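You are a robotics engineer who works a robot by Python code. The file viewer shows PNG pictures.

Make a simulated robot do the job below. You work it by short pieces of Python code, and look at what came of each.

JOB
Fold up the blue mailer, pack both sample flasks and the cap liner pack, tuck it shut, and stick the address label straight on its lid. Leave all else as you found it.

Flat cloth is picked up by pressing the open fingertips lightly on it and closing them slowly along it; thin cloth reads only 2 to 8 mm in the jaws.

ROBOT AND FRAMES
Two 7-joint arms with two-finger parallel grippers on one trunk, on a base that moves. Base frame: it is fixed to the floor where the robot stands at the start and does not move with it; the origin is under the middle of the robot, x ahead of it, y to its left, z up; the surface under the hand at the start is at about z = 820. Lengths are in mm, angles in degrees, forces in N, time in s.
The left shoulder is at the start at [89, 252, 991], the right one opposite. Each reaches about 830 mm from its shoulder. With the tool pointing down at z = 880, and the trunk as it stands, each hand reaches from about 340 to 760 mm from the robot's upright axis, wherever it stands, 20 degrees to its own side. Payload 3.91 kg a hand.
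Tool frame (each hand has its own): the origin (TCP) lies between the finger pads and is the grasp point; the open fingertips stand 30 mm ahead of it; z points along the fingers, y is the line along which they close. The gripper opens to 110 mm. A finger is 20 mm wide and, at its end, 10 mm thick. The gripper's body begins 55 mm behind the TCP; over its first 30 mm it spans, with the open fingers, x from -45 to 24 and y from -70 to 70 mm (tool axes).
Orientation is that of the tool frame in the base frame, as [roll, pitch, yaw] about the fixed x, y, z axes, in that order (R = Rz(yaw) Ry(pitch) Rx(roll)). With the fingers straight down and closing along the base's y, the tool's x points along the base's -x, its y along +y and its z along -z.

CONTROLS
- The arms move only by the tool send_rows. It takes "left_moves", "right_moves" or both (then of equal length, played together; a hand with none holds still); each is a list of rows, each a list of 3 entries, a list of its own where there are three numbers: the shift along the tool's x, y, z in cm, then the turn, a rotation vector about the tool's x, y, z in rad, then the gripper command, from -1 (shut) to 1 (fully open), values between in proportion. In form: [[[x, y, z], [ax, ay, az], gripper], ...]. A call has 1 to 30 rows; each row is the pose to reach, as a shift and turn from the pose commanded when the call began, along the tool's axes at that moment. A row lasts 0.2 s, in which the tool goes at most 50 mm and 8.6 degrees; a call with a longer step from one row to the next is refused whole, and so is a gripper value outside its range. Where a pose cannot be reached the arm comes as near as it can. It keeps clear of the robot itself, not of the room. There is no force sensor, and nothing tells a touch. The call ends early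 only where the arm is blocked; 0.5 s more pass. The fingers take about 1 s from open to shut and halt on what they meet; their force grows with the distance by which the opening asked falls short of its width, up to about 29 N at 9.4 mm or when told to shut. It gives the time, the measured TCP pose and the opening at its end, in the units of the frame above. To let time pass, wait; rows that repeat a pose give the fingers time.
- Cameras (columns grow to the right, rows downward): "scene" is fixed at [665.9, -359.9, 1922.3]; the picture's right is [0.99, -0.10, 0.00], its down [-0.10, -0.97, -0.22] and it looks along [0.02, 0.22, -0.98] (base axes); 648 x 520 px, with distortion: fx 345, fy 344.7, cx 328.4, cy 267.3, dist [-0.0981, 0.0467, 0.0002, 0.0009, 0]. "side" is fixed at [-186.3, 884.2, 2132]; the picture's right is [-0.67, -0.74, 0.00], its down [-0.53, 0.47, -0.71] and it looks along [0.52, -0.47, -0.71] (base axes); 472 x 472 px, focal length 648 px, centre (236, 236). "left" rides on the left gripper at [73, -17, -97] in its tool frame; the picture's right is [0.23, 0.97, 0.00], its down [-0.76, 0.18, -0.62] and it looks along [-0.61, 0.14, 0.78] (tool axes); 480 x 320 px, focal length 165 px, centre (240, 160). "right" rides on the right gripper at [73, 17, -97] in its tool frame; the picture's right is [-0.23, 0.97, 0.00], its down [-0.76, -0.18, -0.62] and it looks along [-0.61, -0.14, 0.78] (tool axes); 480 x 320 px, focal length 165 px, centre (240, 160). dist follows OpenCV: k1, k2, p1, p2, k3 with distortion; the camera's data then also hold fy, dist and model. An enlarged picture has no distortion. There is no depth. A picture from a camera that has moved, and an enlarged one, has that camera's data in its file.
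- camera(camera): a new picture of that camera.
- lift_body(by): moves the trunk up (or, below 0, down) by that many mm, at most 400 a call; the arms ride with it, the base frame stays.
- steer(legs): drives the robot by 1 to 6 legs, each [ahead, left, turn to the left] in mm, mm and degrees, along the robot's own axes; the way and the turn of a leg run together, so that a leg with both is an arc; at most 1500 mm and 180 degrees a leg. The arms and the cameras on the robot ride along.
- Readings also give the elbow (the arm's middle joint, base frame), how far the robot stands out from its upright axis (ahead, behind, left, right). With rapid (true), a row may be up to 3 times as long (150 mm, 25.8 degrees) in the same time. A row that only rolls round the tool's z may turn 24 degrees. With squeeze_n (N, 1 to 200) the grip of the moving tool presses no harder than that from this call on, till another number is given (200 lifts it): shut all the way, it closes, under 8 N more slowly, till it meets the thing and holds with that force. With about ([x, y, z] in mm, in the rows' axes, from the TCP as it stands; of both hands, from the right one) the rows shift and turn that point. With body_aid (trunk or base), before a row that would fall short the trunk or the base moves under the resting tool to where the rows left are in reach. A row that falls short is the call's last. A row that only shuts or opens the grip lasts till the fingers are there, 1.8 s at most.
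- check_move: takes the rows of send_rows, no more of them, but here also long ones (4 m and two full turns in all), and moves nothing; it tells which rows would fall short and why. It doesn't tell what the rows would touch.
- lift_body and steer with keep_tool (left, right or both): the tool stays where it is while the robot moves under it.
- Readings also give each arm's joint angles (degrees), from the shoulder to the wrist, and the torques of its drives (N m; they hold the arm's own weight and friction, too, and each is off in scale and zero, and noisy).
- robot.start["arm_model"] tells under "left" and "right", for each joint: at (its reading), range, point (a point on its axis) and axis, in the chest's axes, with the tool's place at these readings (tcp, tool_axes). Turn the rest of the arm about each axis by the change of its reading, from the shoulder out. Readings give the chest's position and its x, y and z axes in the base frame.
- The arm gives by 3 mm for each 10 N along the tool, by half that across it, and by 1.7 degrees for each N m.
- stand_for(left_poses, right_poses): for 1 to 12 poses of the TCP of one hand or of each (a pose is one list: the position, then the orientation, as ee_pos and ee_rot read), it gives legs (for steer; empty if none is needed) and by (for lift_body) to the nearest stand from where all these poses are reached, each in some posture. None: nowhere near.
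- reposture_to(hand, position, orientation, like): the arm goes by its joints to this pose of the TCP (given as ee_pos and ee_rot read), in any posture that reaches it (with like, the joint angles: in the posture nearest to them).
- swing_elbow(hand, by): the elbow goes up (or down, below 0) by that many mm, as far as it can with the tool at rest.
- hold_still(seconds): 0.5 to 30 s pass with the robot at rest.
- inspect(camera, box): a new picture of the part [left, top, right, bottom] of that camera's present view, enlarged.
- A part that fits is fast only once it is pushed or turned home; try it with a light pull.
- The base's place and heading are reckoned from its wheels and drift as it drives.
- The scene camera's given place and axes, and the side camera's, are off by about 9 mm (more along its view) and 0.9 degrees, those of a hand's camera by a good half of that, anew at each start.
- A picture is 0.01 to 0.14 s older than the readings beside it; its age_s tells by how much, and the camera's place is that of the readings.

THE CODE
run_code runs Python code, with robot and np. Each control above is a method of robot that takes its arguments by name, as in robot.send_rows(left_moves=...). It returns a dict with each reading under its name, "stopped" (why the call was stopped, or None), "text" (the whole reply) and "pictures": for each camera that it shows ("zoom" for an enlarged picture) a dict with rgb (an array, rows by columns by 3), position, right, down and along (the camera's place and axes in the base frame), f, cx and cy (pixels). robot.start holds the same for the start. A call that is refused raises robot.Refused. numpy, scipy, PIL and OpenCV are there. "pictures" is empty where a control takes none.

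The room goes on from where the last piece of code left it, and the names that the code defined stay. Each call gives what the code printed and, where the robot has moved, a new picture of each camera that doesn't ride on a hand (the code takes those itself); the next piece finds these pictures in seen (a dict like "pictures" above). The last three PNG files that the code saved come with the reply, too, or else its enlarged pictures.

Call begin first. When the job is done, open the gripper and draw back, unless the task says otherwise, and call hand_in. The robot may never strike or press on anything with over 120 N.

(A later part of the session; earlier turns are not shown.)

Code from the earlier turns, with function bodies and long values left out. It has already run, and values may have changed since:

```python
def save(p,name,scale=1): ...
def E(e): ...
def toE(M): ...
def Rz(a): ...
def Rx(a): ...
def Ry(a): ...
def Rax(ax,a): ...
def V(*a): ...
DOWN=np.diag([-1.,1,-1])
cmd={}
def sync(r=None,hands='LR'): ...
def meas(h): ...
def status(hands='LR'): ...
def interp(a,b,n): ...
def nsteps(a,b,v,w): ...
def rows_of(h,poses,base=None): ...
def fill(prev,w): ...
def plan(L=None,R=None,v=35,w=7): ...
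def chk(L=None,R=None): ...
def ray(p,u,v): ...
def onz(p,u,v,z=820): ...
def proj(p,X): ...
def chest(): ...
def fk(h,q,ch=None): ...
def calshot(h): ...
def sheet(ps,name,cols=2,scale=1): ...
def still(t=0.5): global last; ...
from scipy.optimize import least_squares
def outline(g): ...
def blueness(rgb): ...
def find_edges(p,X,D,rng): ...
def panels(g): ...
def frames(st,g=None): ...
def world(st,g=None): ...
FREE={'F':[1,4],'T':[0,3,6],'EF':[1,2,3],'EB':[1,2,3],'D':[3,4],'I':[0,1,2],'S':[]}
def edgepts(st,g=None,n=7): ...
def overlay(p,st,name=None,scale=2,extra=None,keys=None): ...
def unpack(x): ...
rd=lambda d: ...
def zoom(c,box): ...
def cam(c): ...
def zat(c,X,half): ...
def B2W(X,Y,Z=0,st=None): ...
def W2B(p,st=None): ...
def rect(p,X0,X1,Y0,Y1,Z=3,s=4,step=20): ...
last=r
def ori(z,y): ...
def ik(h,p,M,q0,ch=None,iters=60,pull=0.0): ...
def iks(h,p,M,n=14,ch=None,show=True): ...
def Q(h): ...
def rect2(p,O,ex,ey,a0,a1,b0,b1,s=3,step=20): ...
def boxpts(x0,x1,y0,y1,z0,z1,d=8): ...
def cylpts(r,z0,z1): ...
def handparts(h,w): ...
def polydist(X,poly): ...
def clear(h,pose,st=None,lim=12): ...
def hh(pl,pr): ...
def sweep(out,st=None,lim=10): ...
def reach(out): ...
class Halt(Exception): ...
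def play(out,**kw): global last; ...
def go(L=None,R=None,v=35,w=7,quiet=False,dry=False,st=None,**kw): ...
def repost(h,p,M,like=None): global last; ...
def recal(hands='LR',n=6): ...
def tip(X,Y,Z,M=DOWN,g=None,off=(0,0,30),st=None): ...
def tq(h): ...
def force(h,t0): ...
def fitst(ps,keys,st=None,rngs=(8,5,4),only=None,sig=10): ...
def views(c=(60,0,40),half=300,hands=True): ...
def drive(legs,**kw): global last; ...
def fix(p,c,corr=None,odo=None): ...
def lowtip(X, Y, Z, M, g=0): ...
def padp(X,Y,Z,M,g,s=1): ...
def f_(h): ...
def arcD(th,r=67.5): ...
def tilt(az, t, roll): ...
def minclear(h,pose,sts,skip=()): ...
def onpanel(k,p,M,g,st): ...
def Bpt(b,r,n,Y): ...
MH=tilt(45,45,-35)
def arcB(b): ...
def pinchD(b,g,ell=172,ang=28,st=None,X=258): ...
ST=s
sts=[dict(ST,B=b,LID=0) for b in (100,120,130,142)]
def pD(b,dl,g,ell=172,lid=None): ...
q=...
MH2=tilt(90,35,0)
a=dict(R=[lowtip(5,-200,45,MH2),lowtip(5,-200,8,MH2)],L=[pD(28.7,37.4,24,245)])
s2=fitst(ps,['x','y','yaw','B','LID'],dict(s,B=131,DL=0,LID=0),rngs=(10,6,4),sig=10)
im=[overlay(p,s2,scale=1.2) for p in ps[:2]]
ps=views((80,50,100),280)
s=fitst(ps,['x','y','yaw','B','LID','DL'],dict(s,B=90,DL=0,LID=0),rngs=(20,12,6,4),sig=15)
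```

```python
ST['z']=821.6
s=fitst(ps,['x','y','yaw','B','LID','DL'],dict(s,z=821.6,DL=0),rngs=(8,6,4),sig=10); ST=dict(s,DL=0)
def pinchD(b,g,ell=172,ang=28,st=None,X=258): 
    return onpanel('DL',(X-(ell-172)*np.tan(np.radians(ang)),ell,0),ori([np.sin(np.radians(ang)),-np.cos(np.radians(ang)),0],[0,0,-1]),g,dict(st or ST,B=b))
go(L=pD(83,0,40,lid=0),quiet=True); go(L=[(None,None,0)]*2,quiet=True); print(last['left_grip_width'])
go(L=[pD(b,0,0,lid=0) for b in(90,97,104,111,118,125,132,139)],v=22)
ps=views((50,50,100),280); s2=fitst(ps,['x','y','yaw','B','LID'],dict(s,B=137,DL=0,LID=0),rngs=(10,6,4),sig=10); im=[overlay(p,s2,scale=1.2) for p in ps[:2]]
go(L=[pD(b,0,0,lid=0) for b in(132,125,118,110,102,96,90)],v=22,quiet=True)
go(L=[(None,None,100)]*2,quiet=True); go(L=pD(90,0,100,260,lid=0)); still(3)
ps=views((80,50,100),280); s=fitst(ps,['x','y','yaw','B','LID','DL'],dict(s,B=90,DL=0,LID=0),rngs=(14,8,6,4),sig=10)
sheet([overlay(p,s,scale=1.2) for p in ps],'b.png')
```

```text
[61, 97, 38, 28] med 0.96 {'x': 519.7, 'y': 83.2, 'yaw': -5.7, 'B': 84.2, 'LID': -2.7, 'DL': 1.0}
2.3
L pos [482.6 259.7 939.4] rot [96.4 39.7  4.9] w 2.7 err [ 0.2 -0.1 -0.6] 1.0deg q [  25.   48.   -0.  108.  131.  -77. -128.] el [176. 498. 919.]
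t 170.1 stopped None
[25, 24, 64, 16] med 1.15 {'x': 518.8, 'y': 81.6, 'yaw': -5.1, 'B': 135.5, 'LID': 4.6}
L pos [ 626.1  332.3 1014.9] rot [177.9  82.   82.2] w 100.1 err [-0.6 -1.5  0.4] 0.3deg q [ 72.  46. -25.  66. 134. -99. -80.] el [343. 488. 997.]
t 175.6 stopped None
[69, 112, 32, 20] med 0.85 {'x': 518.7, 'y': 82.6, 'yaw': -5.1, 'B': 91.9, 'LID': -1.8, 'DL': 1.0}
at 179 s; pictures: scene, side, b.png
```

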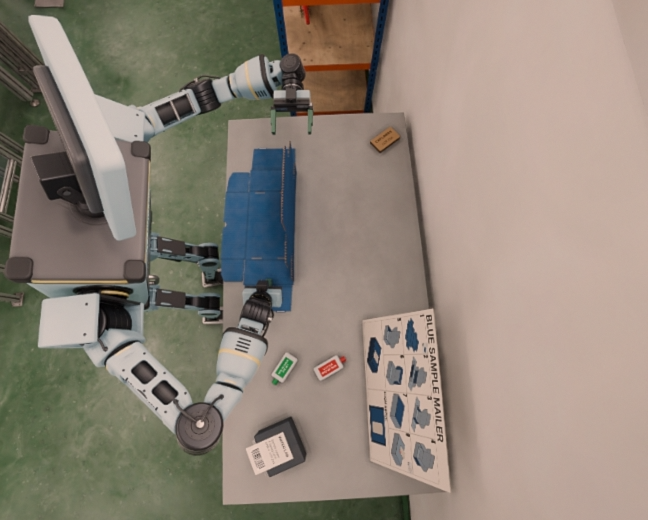

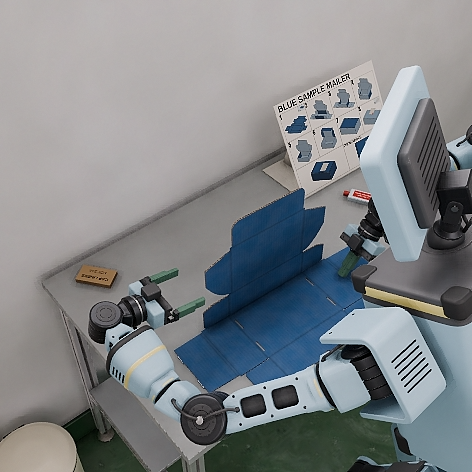

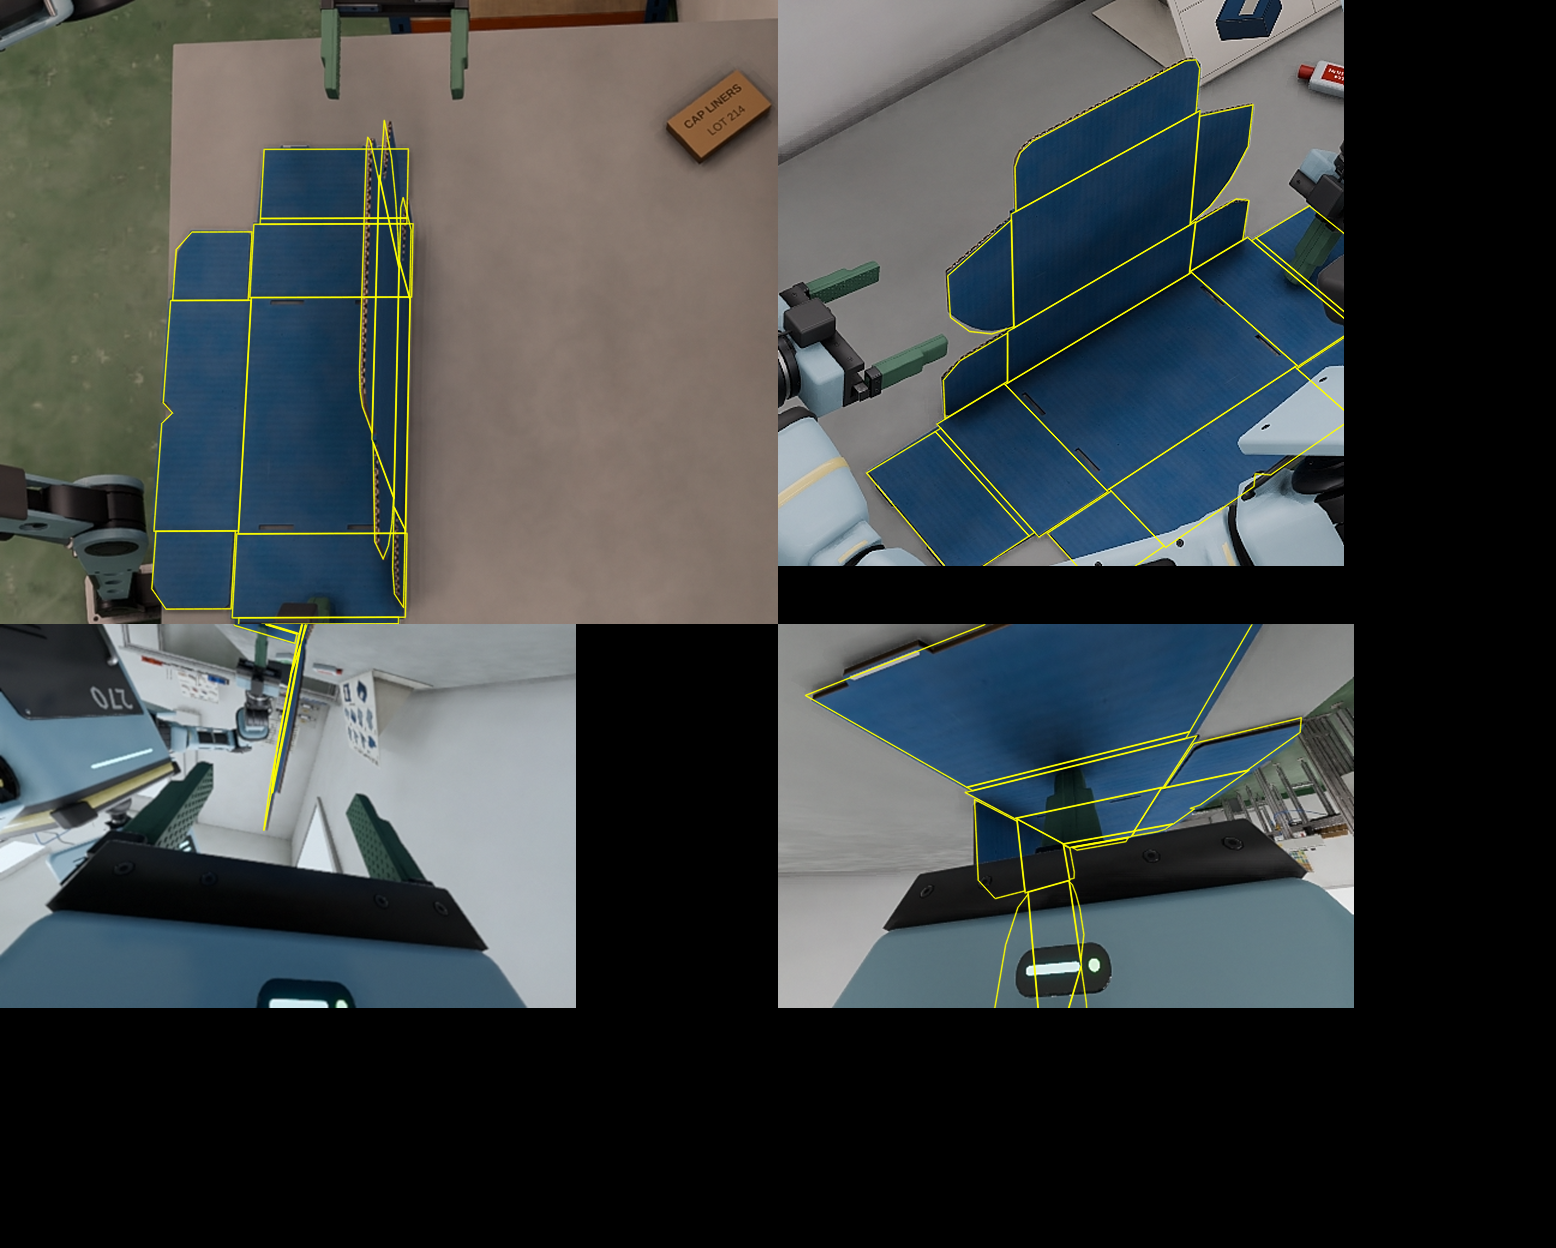

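```python
ST=dict(s,B=91,LID=-1,DL=0)
a=dict(R=[lowtip(5,-200,50,MH2),tip(-30,-190,130,Rz(90)@DOWN,0)],L=[tip(40,290,160,tilt(-90,60,90),100),tip(-10,230,130,DOWN,100)]); go(**a,dry=True); go(**a)
drive([[-70,0,0]]); recal()
ps=views((0,0,60),300); Sh=fitst(ps[2:],['x','y','yaw']); Sf=fitst(ps[:2],['x','y','yaw'])
sheet([overlay(p,Sf,scale=1.2) for p in ps],'b.png')
```

```text
n 23 clear: {'R-f+-table': (-1, 0), 'R-f+-SR': (0, 0), 'R-f+-PR': (0, 0), 'R-f+-IR': (3, 0), 'R-f--table': (-1, 0), 'R-f--SR': (0, 0), 'R-f--PR': (0, 0), 'R-f--IR': (3, 0)}
L pos [529.8 313.9 978.6] rot [180.    0.4 175. ] w 100.1 err [ 0.5  1.3 -1.4] 0.4deg q [  93.   61.  -58.  118.   86. -106.   48.] el [ 326.  534. 1087.]
R pos [ 473.1 -105.4  979.2] rot [179.7   0.1 -95. ] w 0.0 err [ 1.2 -1.4 -0.8] 0.3deg q [ 146.   29. -117.  124.  106.  -67.    1.] el [ 428. -390. 1284.]
t 184.1 stopped None
[24.0, -0.6, 0.2] None [487.0, 289.0, 608.0, 461.0]
recal L [ 1.2  0.1 -1.9] [0. 0. 0.] [0.6 0.6 0.6]
recal R [ 1.  -0.7  0.3] [0. 0. 0.] [0.5 0.4 0.9]
[45, 57] med 0.77 {'x': 518.8, 'y': 82.8, 'yaw': -5.7}
[74, 116] med 0.83 {'x': 517.5, 'y': 81.4, 'yaw': -5.2}
at 189 s; pictures: scene, side, b.png
```

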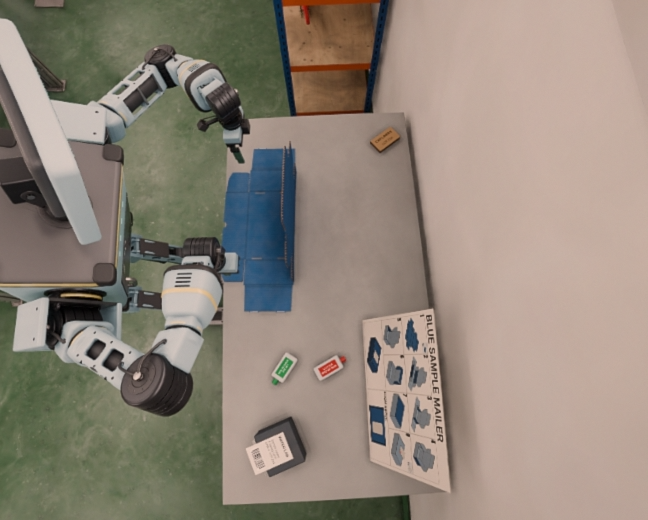

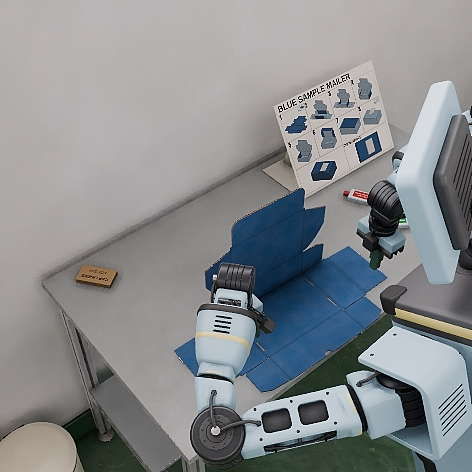

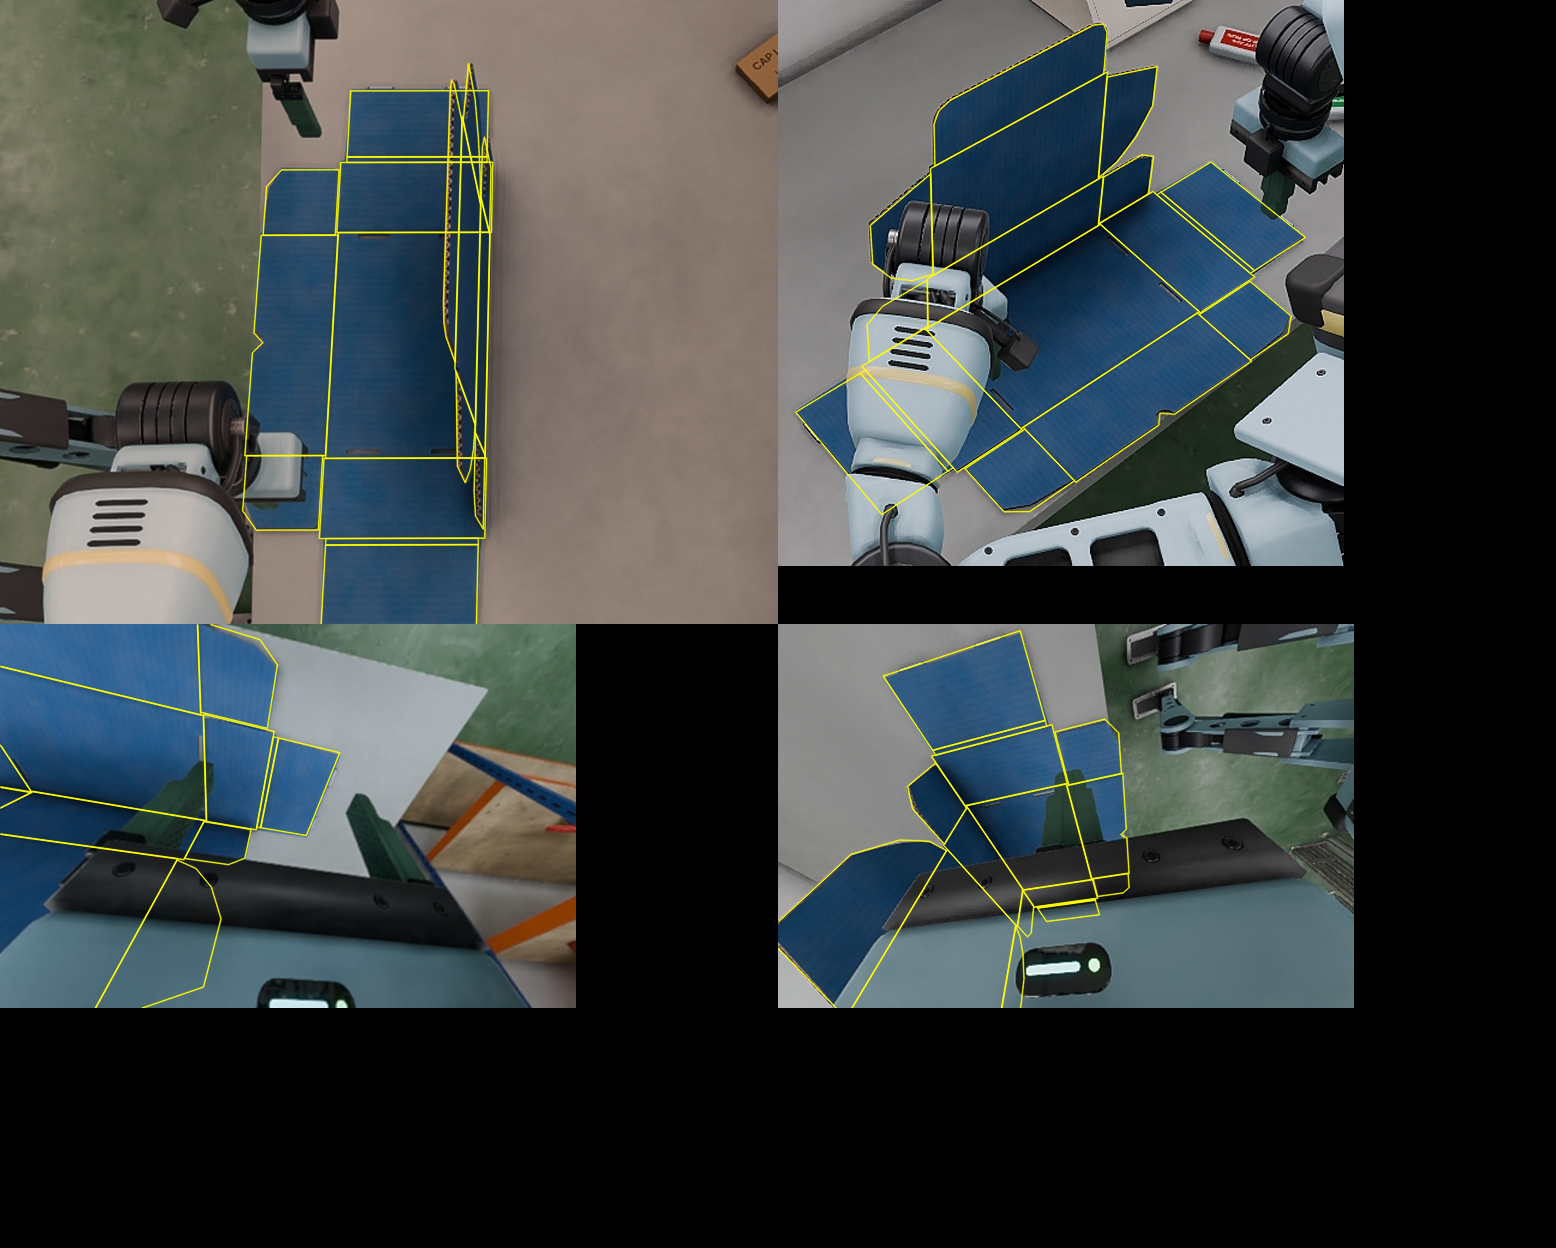

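```python
def edgepts(st,g=None,n=7,cam=None,keys=None):
    T,Pn=frames(st,g); X=[];D=[]
    for k in Pn:
        if keys and k not in keys: continue
        poly=np.c_[np.array(Pn[k][3],float),np.zeros(len(Pn[k][3]))]@T[k][0].T+T[k][1]; nr=T[k][0][:,2]
        if cam is not None: poly=poly+1.35*nr*np.sign((cam-poly[0])@nr)
        for e in FREE.get(k,FREE.get(k[:-1],[])):
            a,b=poly[e],poly[(e+1)%len(poly)]
            ts=np.linspace(.1,.9,n)
            if k[0]=='I' and e==1: ts=[.03,.07,.4,.5,.6,.93,.97]
            for t in ts: X.append(a+(b-a)*t); D.append((b-a)/np.linalg.norm(b-a))
    return np.array(X),np.array(D)
def fitst(ps,keys,st=None,rngs=(8,5,4),sig=10,pk=None):
    st=dict(st or ST); x=np.array([st.get(k,0.) for k in keys],float); x0=x.copy()
    mk=lambda x:dict(st,**dict(zip(keys,map(float,x))))
    for rng in rngs:
        obs=[find_edges(p,*edgepts(mk(x),cam=p['position'],keys=pk),rng) for p in ps]
        def res(x):
            o=[((proj(p,edgepts(mk(x),cam=p['position'],keys=pk)[0][[a[0] for a in ob]])-np.array([a[1] for a in ob]))*np.array([a[2] for a in ob])).sum(1) for p,ob in zip(ps,obs) if ob]
            return np.r_[np.concatenate(o),(x-x0)/sig]
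        s=least_squares(res,x,loss='soft_l1',f_scale=.7,max_nfev=12); x=s.x
    print([len(o) for o in obs],'med %.2f'%np.median(abs(s.fun)),dict(zip(keys,x.round(1).tolist()))); return mk(x)
ST['z']=821.4
Sh=fitst(ps[2:],['x','y','yaw','B','LID']); Sf=fitst(ps[:2],['x','y','yaw','B','LID'])
ODO=V(Sh['x']-Sf['x'],Sh['y']-Sf['y'],(Sh['yaw']-Sf['yaw'])*.6); print(ODO)
ST=dict(Sf,x=Sh['x'],y=Sh['y'],yaw=Sf['yaw']+ODO[2])
MF=Ry(-3)@Rz(90)@DOWN
def arcF(th,h,d,Y=-32,g=60,R0=82.5):
    r=R0-d; c,s_=np.cos(np.radians(th)),np.sin(np.radians(th))
    if th<=90: X,Z=-81.5-r*c-1.35*s_,1.35+r*s_-h
    else: X,Z=-81.5-(r-h)*c-1.35*s_,1.35+(r-h)*s_-1.35*c
    return padp(X,Y,Z,MF,g)
a=dict(L=[tip(10,125,60,DOWN,110),tip(10,125,8,DOWN,110)],R=[arcF(0,-50,-10),arcF(0,-8,-10)]); go(**a,dry=True); go(**a)
print(hh(tip(10,125,0,DOWN,110),arcF(135,10,0)),hh(tip(10,125,0,DOWN,110),arcF(90,10,0)))
save(cam('right'),'a.png',2)
```

```text
[46, 56] med 0.43 {'x': 519.3, 'y': 82.5, 'yaw': -5.7, 'B': 92.7, 'LID': -3.7}
[73, 121] med 0.58 {'x': 518.3, 'y': 81.8, 'yaw': -5.2, 'B': 91.2, 'LID': -1.2}
[ 1.   0.7 -0.3]
n 8 clear: {'L-f+-table': (8, 7), 'L-f+-SL': (7, 7), 'L-f--table': (8, 7), 'L-f--base': (7, 7), 'R-f+-table': (9, 7)}
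L pos [541.8 206.5 859.2] rot [179.9   0.  174.6] w 109.8 err [0.5 0.6 1.2] 0.1deg q [ 88.  38. -67.  96.  68. -97.  48.] el [ 334.  431. 1026.]
R pos [372.8  66.2 859.9] rot [-176.9    0.1  -95.5] w 59.6 err [ 1.5  1.6 -1. ] 0.1deg q [ 131.   -6. -119.  106.   94.  -58.   23.] el [ 405. -191. 1214.]
t 191.7 stopped None
42.394158781751 56.50772323378568
at 192 s; pictures: scene, side, a.png
```

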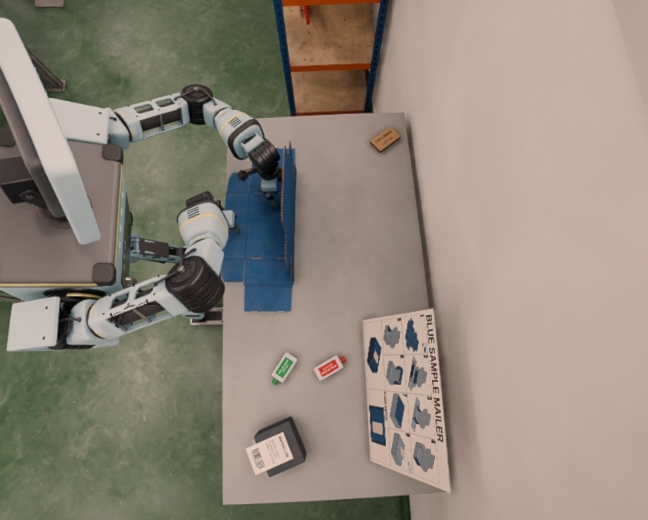

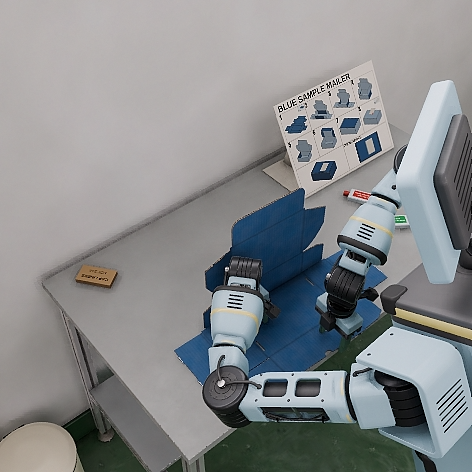

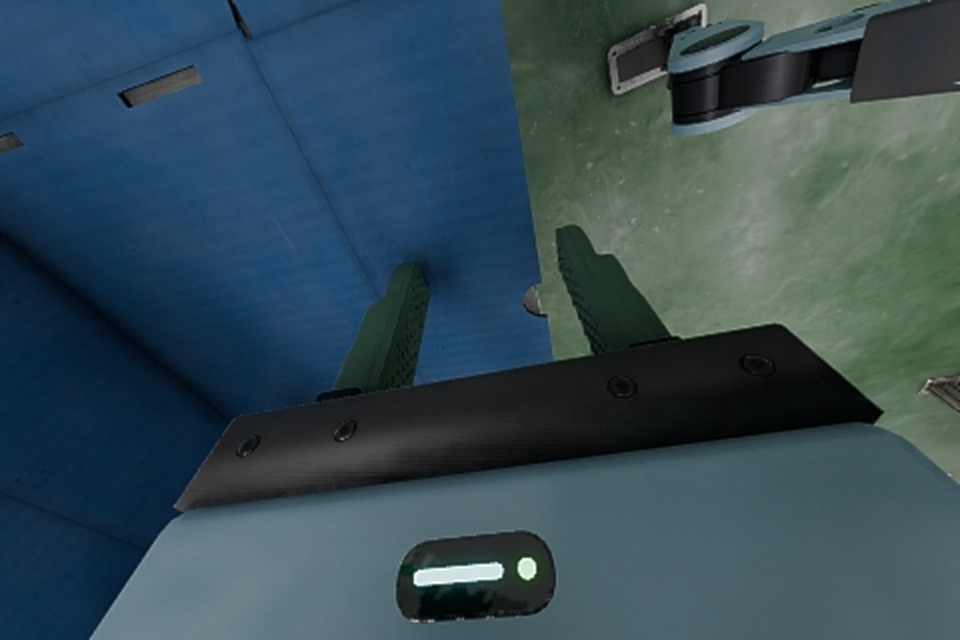

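```python
MF=Ry(-6)@Rz(90)@DOWN
t0={h:tq(h) for h in 'LR'}
go(L=tip(10,125,-7,DOWN,110),R=arcF(0,3.5,-6,g=70),v=4,quiet=True); print(f_('L'),f_('R'))
t0['R']=tq('R')
go(R=arcF(0,3.5,5.5,g=70),v=3,quiet=True); print(f_('L'),f_('R'),last['right_grip_width'])
go(R=[arcF(t,3.5,5.5,g=70) for t in np.arange(5,46,5)],v=9); print(f_('L'),f_('R'),last['right_grip_width'])
ps=views((-60,0,40),230); sheet([overlay(p,dict(ST,F=45),scale=1.2) for p in ps],'b.png')
```

```text
[-1.1  2.7 20.9] [ 0.2 -0.7  0.6]
[ 1.9  1.9 18.3] [-6.1  0.1 -1.7] 70.5
R pos [407.1  60.6 905.2] rot [-174.6   -0.2  -95.2] w 70.5 err [-4.4 -0.1 -0.6] 0.7deg q [ 134.   -3. -117.  103.   98.  -61.   16.] el [ 401. -210. 1247.]
t 196.8 stopped None
[ 3.   0.4 18.2] [-7.2 -1.7 -3.2] 70.5
at 197 s; pictures: scene, side, b.png
```

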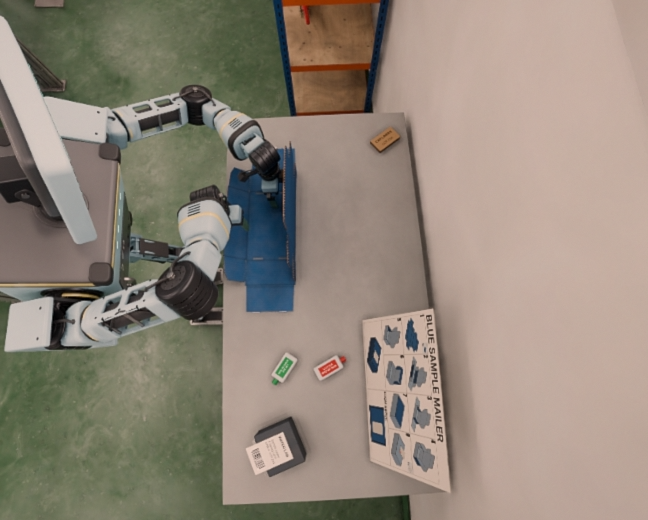

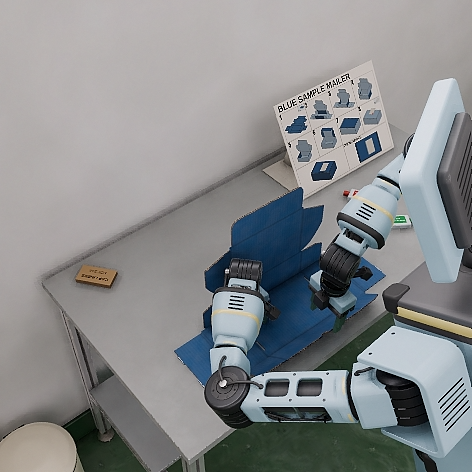

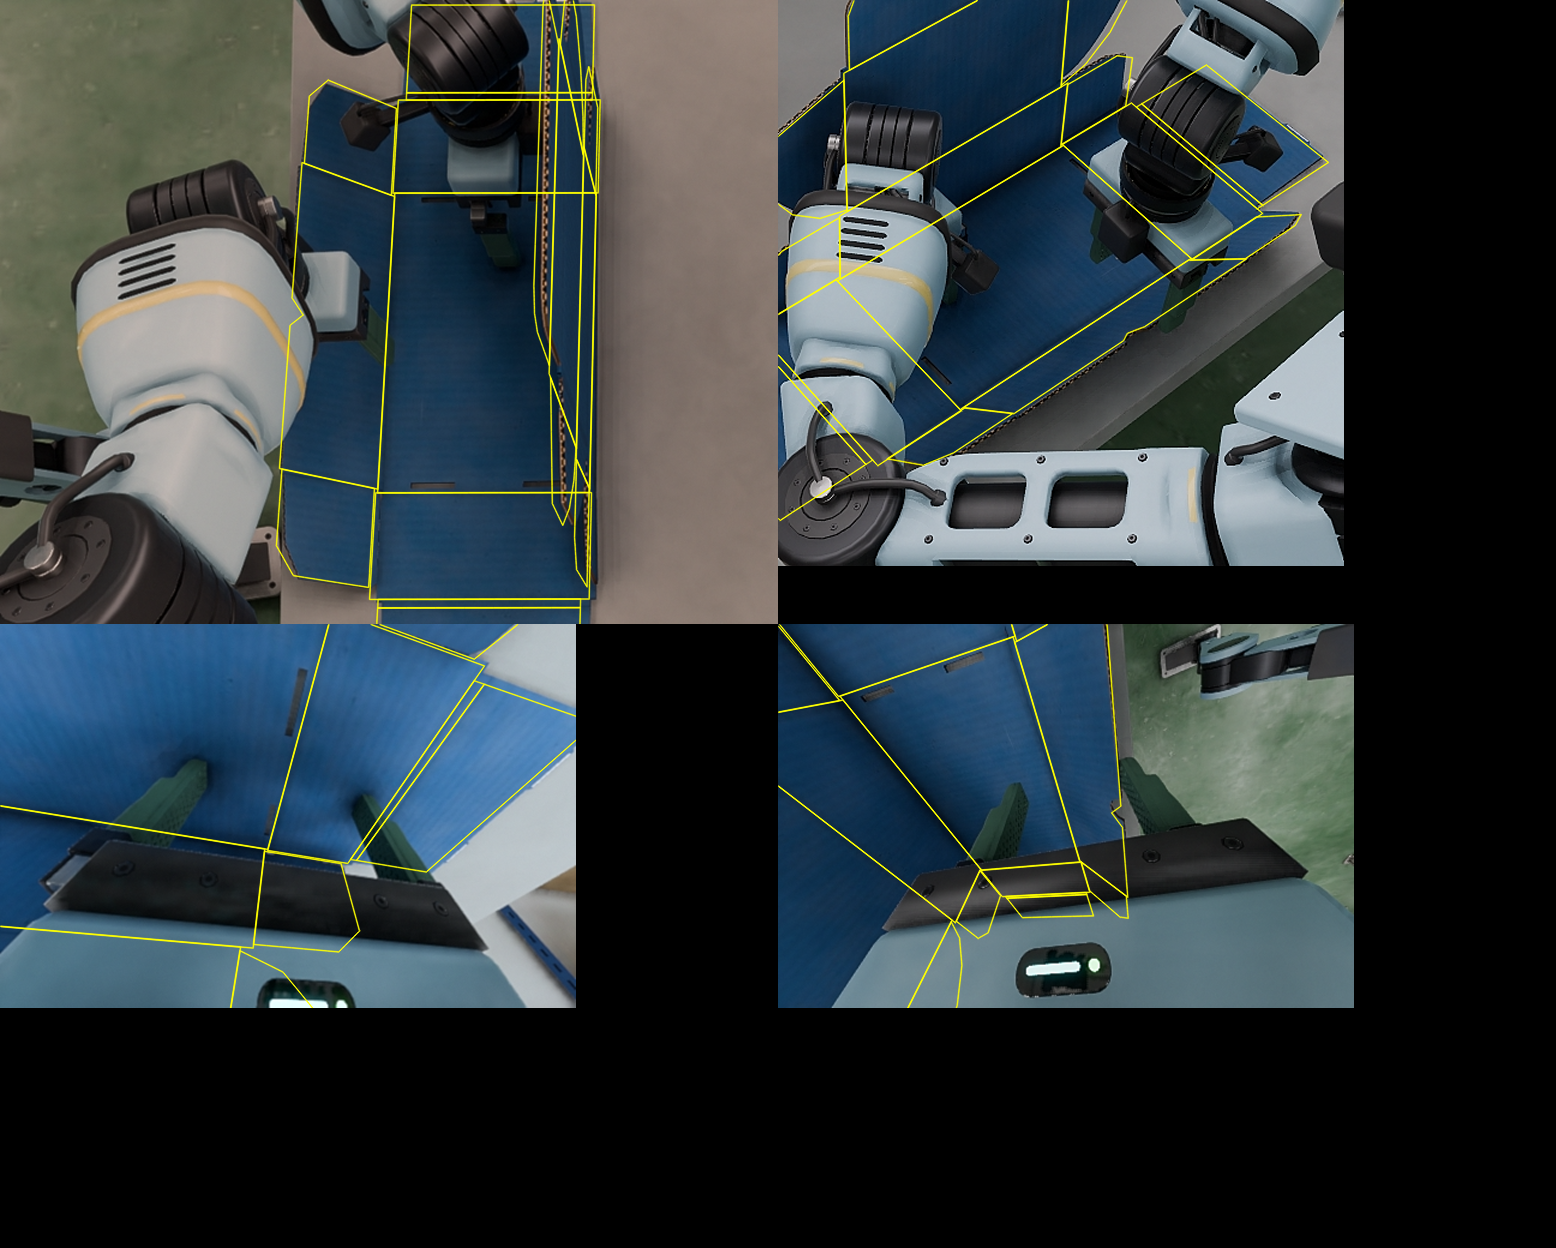

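```python
s=fitst(ps,['x','y','yaw','F'],dict(ST,F=43),rngs=(8,5,4)); ST.update({k:s[k] for k in('x','y','yaw')})
path=[arcF(t,np.interp(t,[75,105],[3.5,13]),np.interp(t,[45,75,90],[5,2,0]),g=70) for t in list(np.arange(50,131,5))+[137]]
o=plan(R=path,v=10); sweep(o,lambda u:dict(ST,F=50+87*u),8)
go(R=path,v=10); print(f_('L'),f_('R'),last['right_grip_width'])
ps=views((-40,0,40),200); s=fitst(ps,['x','y','yaw','F'],dict(ST,F=133),rngs=(8,5,4)); im=[overlay(p,s,scale=1.2) for p in (ps[1],ps[3])]
go(R=[arcF(t,13,0,g=70) for t in (130,120,110,100,90,80,70)],v=15,quiet=True); still(2)
ps=views((-40,0,40),200); s=fitst(ps,['x','y','yaw','F'],dict(s,F=88),rngs=(10,6,4)); sheet(im+[overlay(p,s,scale=1.2) for p in (ps[1],ps[3])],'b.png')
```

```text
[35, 59, 5, 0] med 0.80 {'x': 521.9, 'y': 82.4, 'yaw': -4.7, 'F': 43.5}
n 18 clear: {'R-f+-F': (-1, 17), 'hh': (43, 17)}
R pos [516.3  51.  905.2] rot [-174.3   -0.1  -94.5] w 70.1 err [-3.   0.5  2. ] 0.4deg q [ 128.   -1. -116.   82.  101.  -66.   -6.] el [ 411. -216. 1210.]
t 200.7 stopped None
[ 2.1  1.3 18.4] [-4.9 -1.1 -2.1] 70.1
[5, 20, 8, 0] med 0.75 {'x': 521.4, 'y': 82.7, 'yaw': -4.3, 'F': 133.0}
[21, 18, 12, 0] med 0.81 {'x': 521.2, 'y': 82.8, 'yaw': -4.4, 'F': 88.9}
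at 205 s; pictures: scene, side, b.png
```

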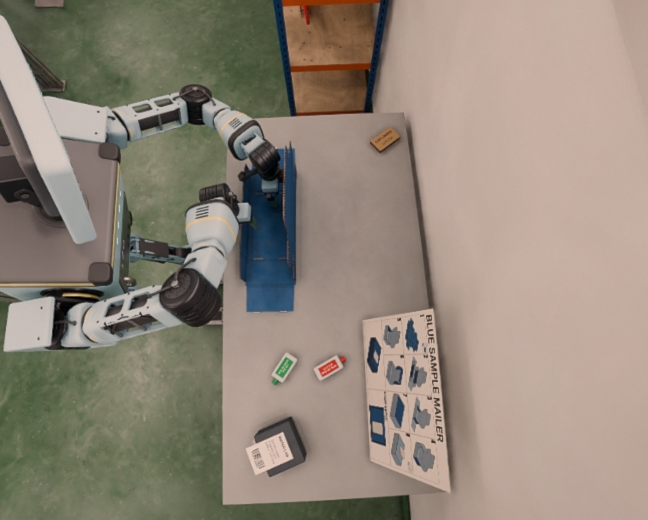

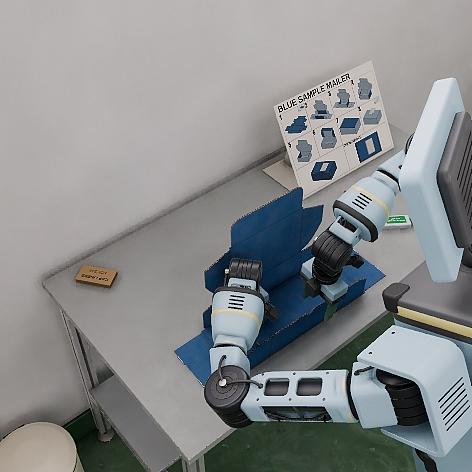

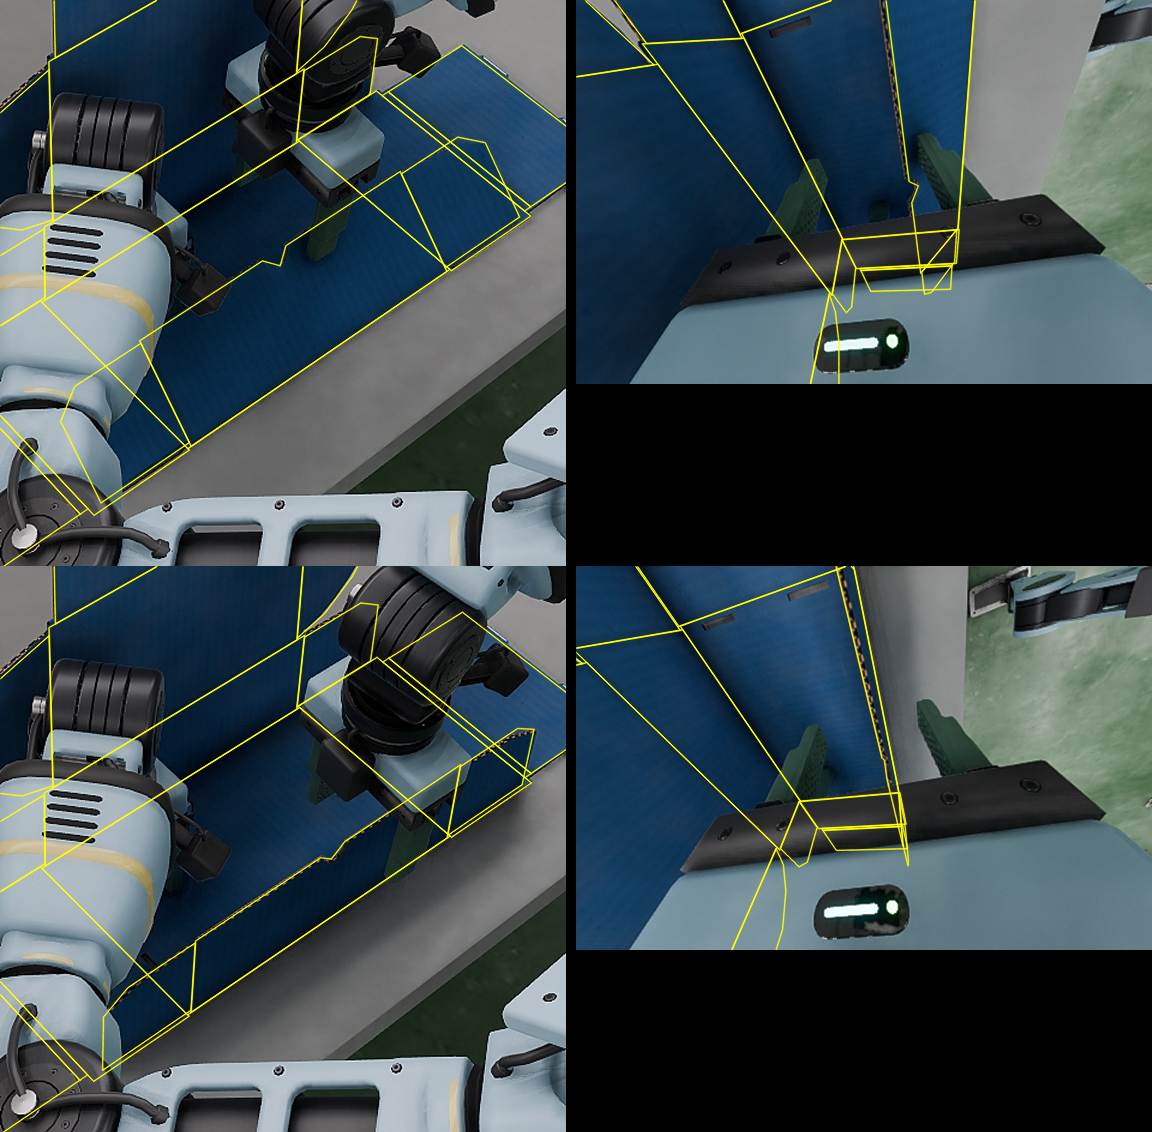

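```python
ST=dict(s,F=89.)
def earpose(k,e,M,r=56,Z=22,gap=0,st=None):
    st=st or ST
    sx=-1 if k[1]=='F' else 1; sy=1 if k[2]=='L' else -1; c,s_=np.cos(np.radians(e)),np.sin(np.radians(e))
    d=V(-sx*s_,sy*c,0); n=V(sx*c,sy*s_,0)
    cor=np.array([[a,b,0] for a in(-10,10) for b in(-10,10)])@M.T
    off=-(cor@n).min()+1.35+gap; p=V(sx*81.5,sy*122.5,Z)+d*r+n*off
    return tip(*p,M,0,st=st)
MR=tilt(90,50,-90); MLs=tilt(-90,50,90)
def earpath(k,M,e1): return [earpose(k,e,M,gap=-1) for e in np.linspace(0,e1,16)]
for k in ('EFR','EBR'):
    q=Q('R')
    for e in (0,30,60,90,130):
        p=earpose(k,e,MR); q,er=ik('R',p[0],p[1],q,pull=.1); print(k,e,q.round(0),round(er,3),{'-'.join(k):round(v) for k,v in clear('R',p,dict(ST,**{'EFR':88,k:e}),15).items()},round(hh(cmd['L'],p)))
```

```text
EFR 0 [ 88.  58. -90. 122.  92. -33.  54.] 0.0 {'f+-EFR': -1, 'f--table': 14, 'f--EFR': -1, 'f--SR': 13} 241
EFR 30 [ 79.  55. -77. 117.  94. -40.  50.] 0.0 {'f+-EFR': -1, 'f--table': 14, 'f--EFR': 1, 'f--SR': 13} 232
EFR 60 [ 76.  50. -70. 111.  93. -46.  49.] 0.0 {'f+-EFR': -1, 'f--table': 14, 'f--EFR': 4, 'f--SR': 13} 211
EFR 90 [ 74.  43. -66. 107.  89. -50.  52.] 0.0 {'f+-EFR': -1, 'f--table': 14, 'f--EFR': 5, 'f--SR': 13} 179
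EFR 130 [ 73.  38. -65. 107.  83. -51.  57.] 0.0 {'f+-EFR': -1, 'f--table': 14, 'f--base': 13, 'f--EFR': 4} 146
EBR 0 [ 86.  38. -71.  79. 111. -56.  26.] 0.0 {'f+-EBR': -1, 'f--table': 14, 'f--EBR': -1, 'f--SR': 13} 235
EBR 30 [ 78.  40. -62.  87. 102. -58.  32.] 0.0 {'f+-EBR': -1, 'f--table': 14, 'f--EBR': 2, 'f--SR': 13} 228
EBR 60 [ 74.  39. -58.  93.  96. -58.  38.] 0.0 {'f+-EBR': -1, 'f--table': 14, 'f--EBR': 4, 'f--SR': 13} 209
EBR 90 [ 72.  36. -57.  96.  90. -58.  44.] 0.0 {'f+-EBR': -1, 'f--table': 14, 'f--EBR': 5, 'f--SR': 13} 178
EBR 130 [ 73.  31. -58.  93.  87. -58.  46.] 0.0 {'f+-EBR': -1, 'f--table': 14, 'f--base': 13, 'f--EBR': 3, 'body-DR': 10} 144
at 205 s; pictures: none, as the robot has not moved
```

```python
p0=earpose('EFR',0,MR,gap=10)
a=dict(R=[(cmd['R'][0]+V(0,0,60),),tip(-110,-200,110,MR,0),(p0[0]+V(0,0,30),p0[1],0),p0]); go(**a,dry=True); go(**a,quiet=True)
go(R=earpath('EFR',MR,131),v=12,quiet=True)
ps=views((-40,-100,40),130); im=[overlay(p,dict(ST,EFR=130),scale=1.2) for p in (ps[0],ps[1])]
go(R=[earpose('EFR',e,MR,gap=0) for e in (120,105,90,75)]+[tip(-20,-215,35,MR,0)],v=20); 
ps=views((-40,-100,40),130); sheet(im+[overlay(p,dict(ST,EFR=86),scale=1.2) for p in (ps[0],ps[1])],'b.png')
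```

```text
n 20 clear: {'R-f+-EFR': (7, 18), 'R-f--EFR': (7, 18)}
R pos [ 483.1 -151.5  873.3] rot [130.    0.2 175.5] w 0.3 err [ 0.2  1.4 -1. ] 0.2deg q [ 107.   57. -107.  109.  123.  -32.   28.] el [ 286. -513. 1112.]
t 215.1 stopped None
at 215 s; pictures: scene, side, b.png
```

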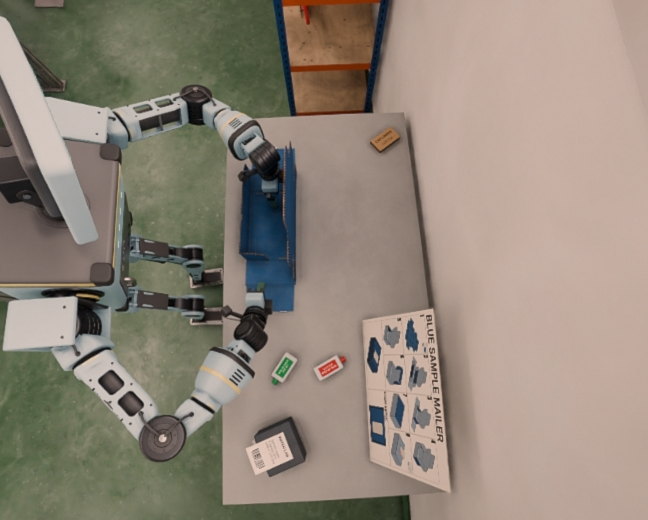

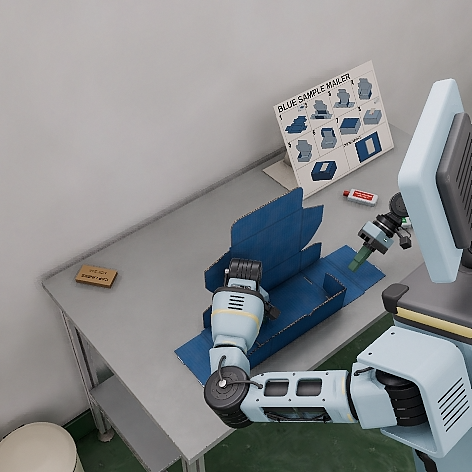

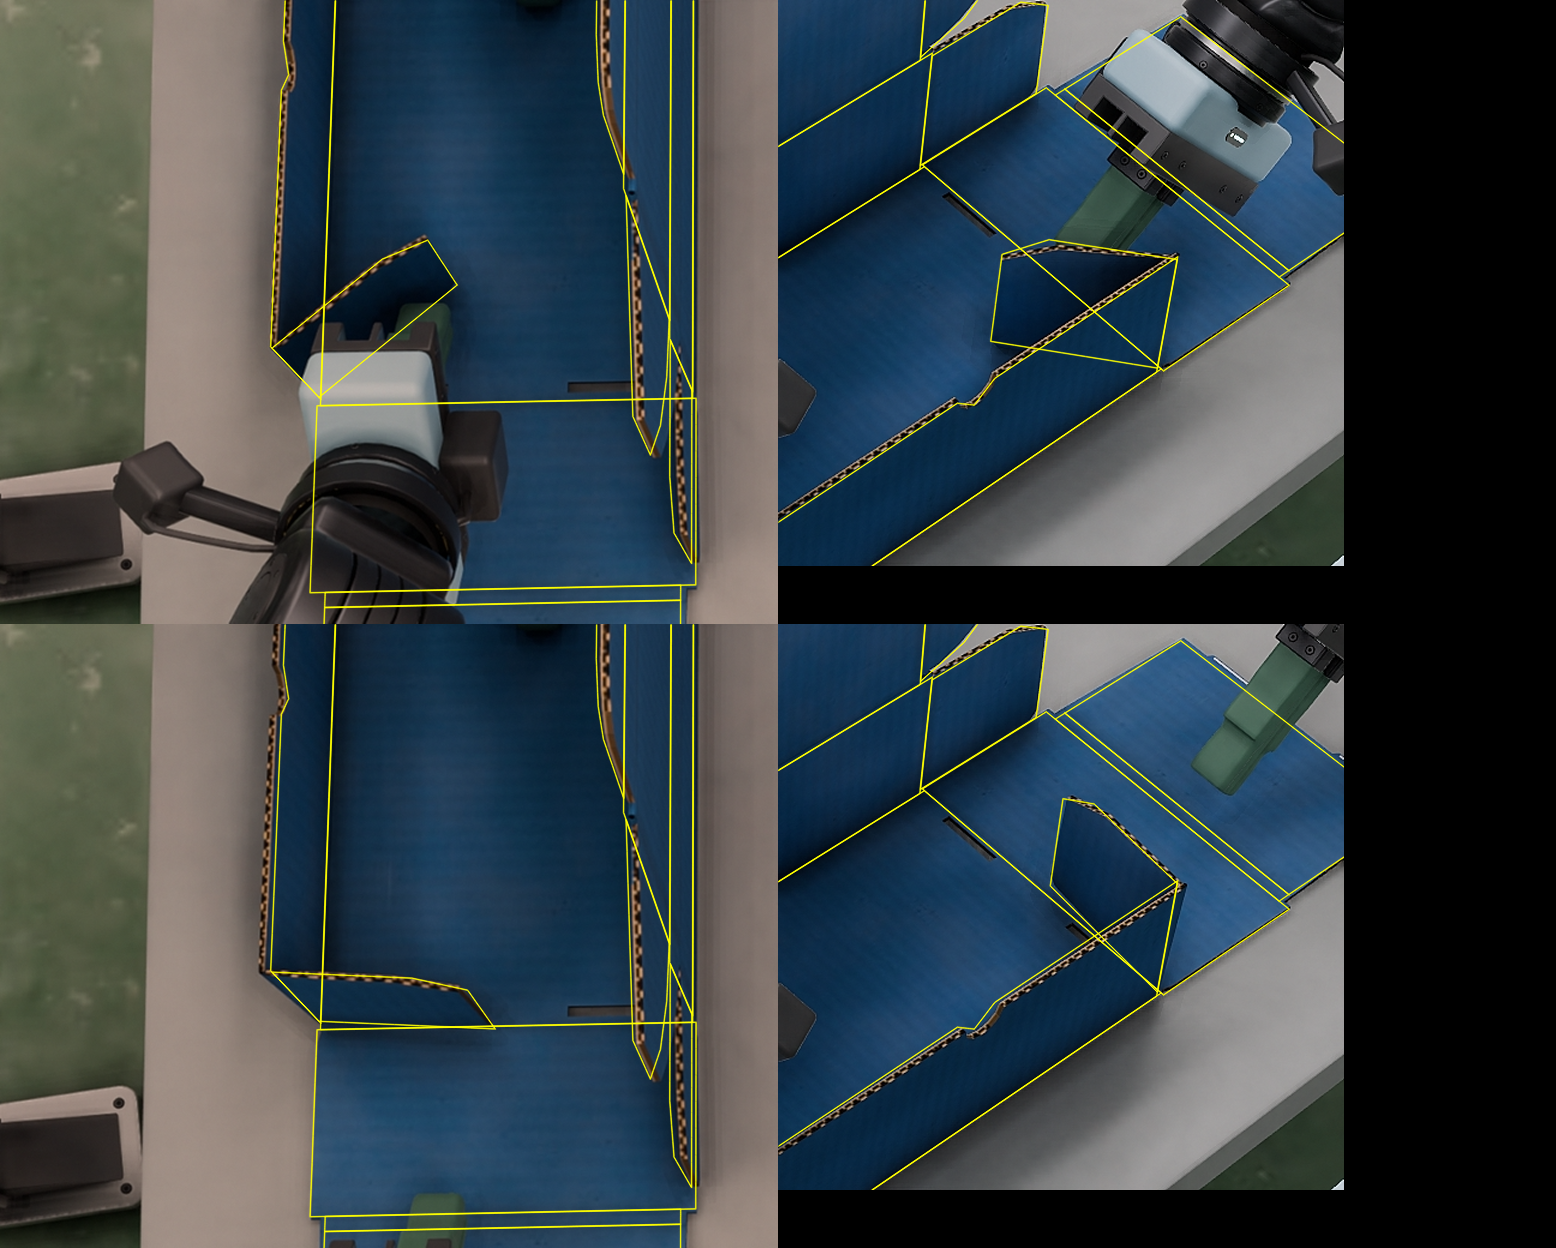

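```python
ST.update(EFR=84,F=87)
p0=earpose('EBR',0,MR,gap=8)
a=dict(R=[tip(40,-230,30,MR,0),tip(103,-228,26,MR,0),p0]); go(**a,dry=True); go(**a,quiet=True)
go(R=earpath('EBR',MR,132),v=12,quiet=True)
go(R=[earpose('EBR',e,MR,gap=0) for e in (120,105,90,75)]+[tip(20,-215,35,MR,0)],v=20); 
ps=views((0,-100,40),130); sheet([overlay(p,dict(ST,EBR=85),scale=1.2) for p in ps],'b.png')
```

```text
n 6 clear: {'R-f+-EBR': (7, 5), 'R-f--EBR': (7, 5)}
R pos [ 523.2 -155.1  873. ] rot [130.    0.1 175.7] w 0.3 err [ 0.4  0.9 -1.3] 0.2deg q [ 106.   53. -104.   99.  130.  -36.   21.] el [ 304. -500. 1106.]
t 222.5 stopped None
at 222 s; pictures: scene, side, b.png
```

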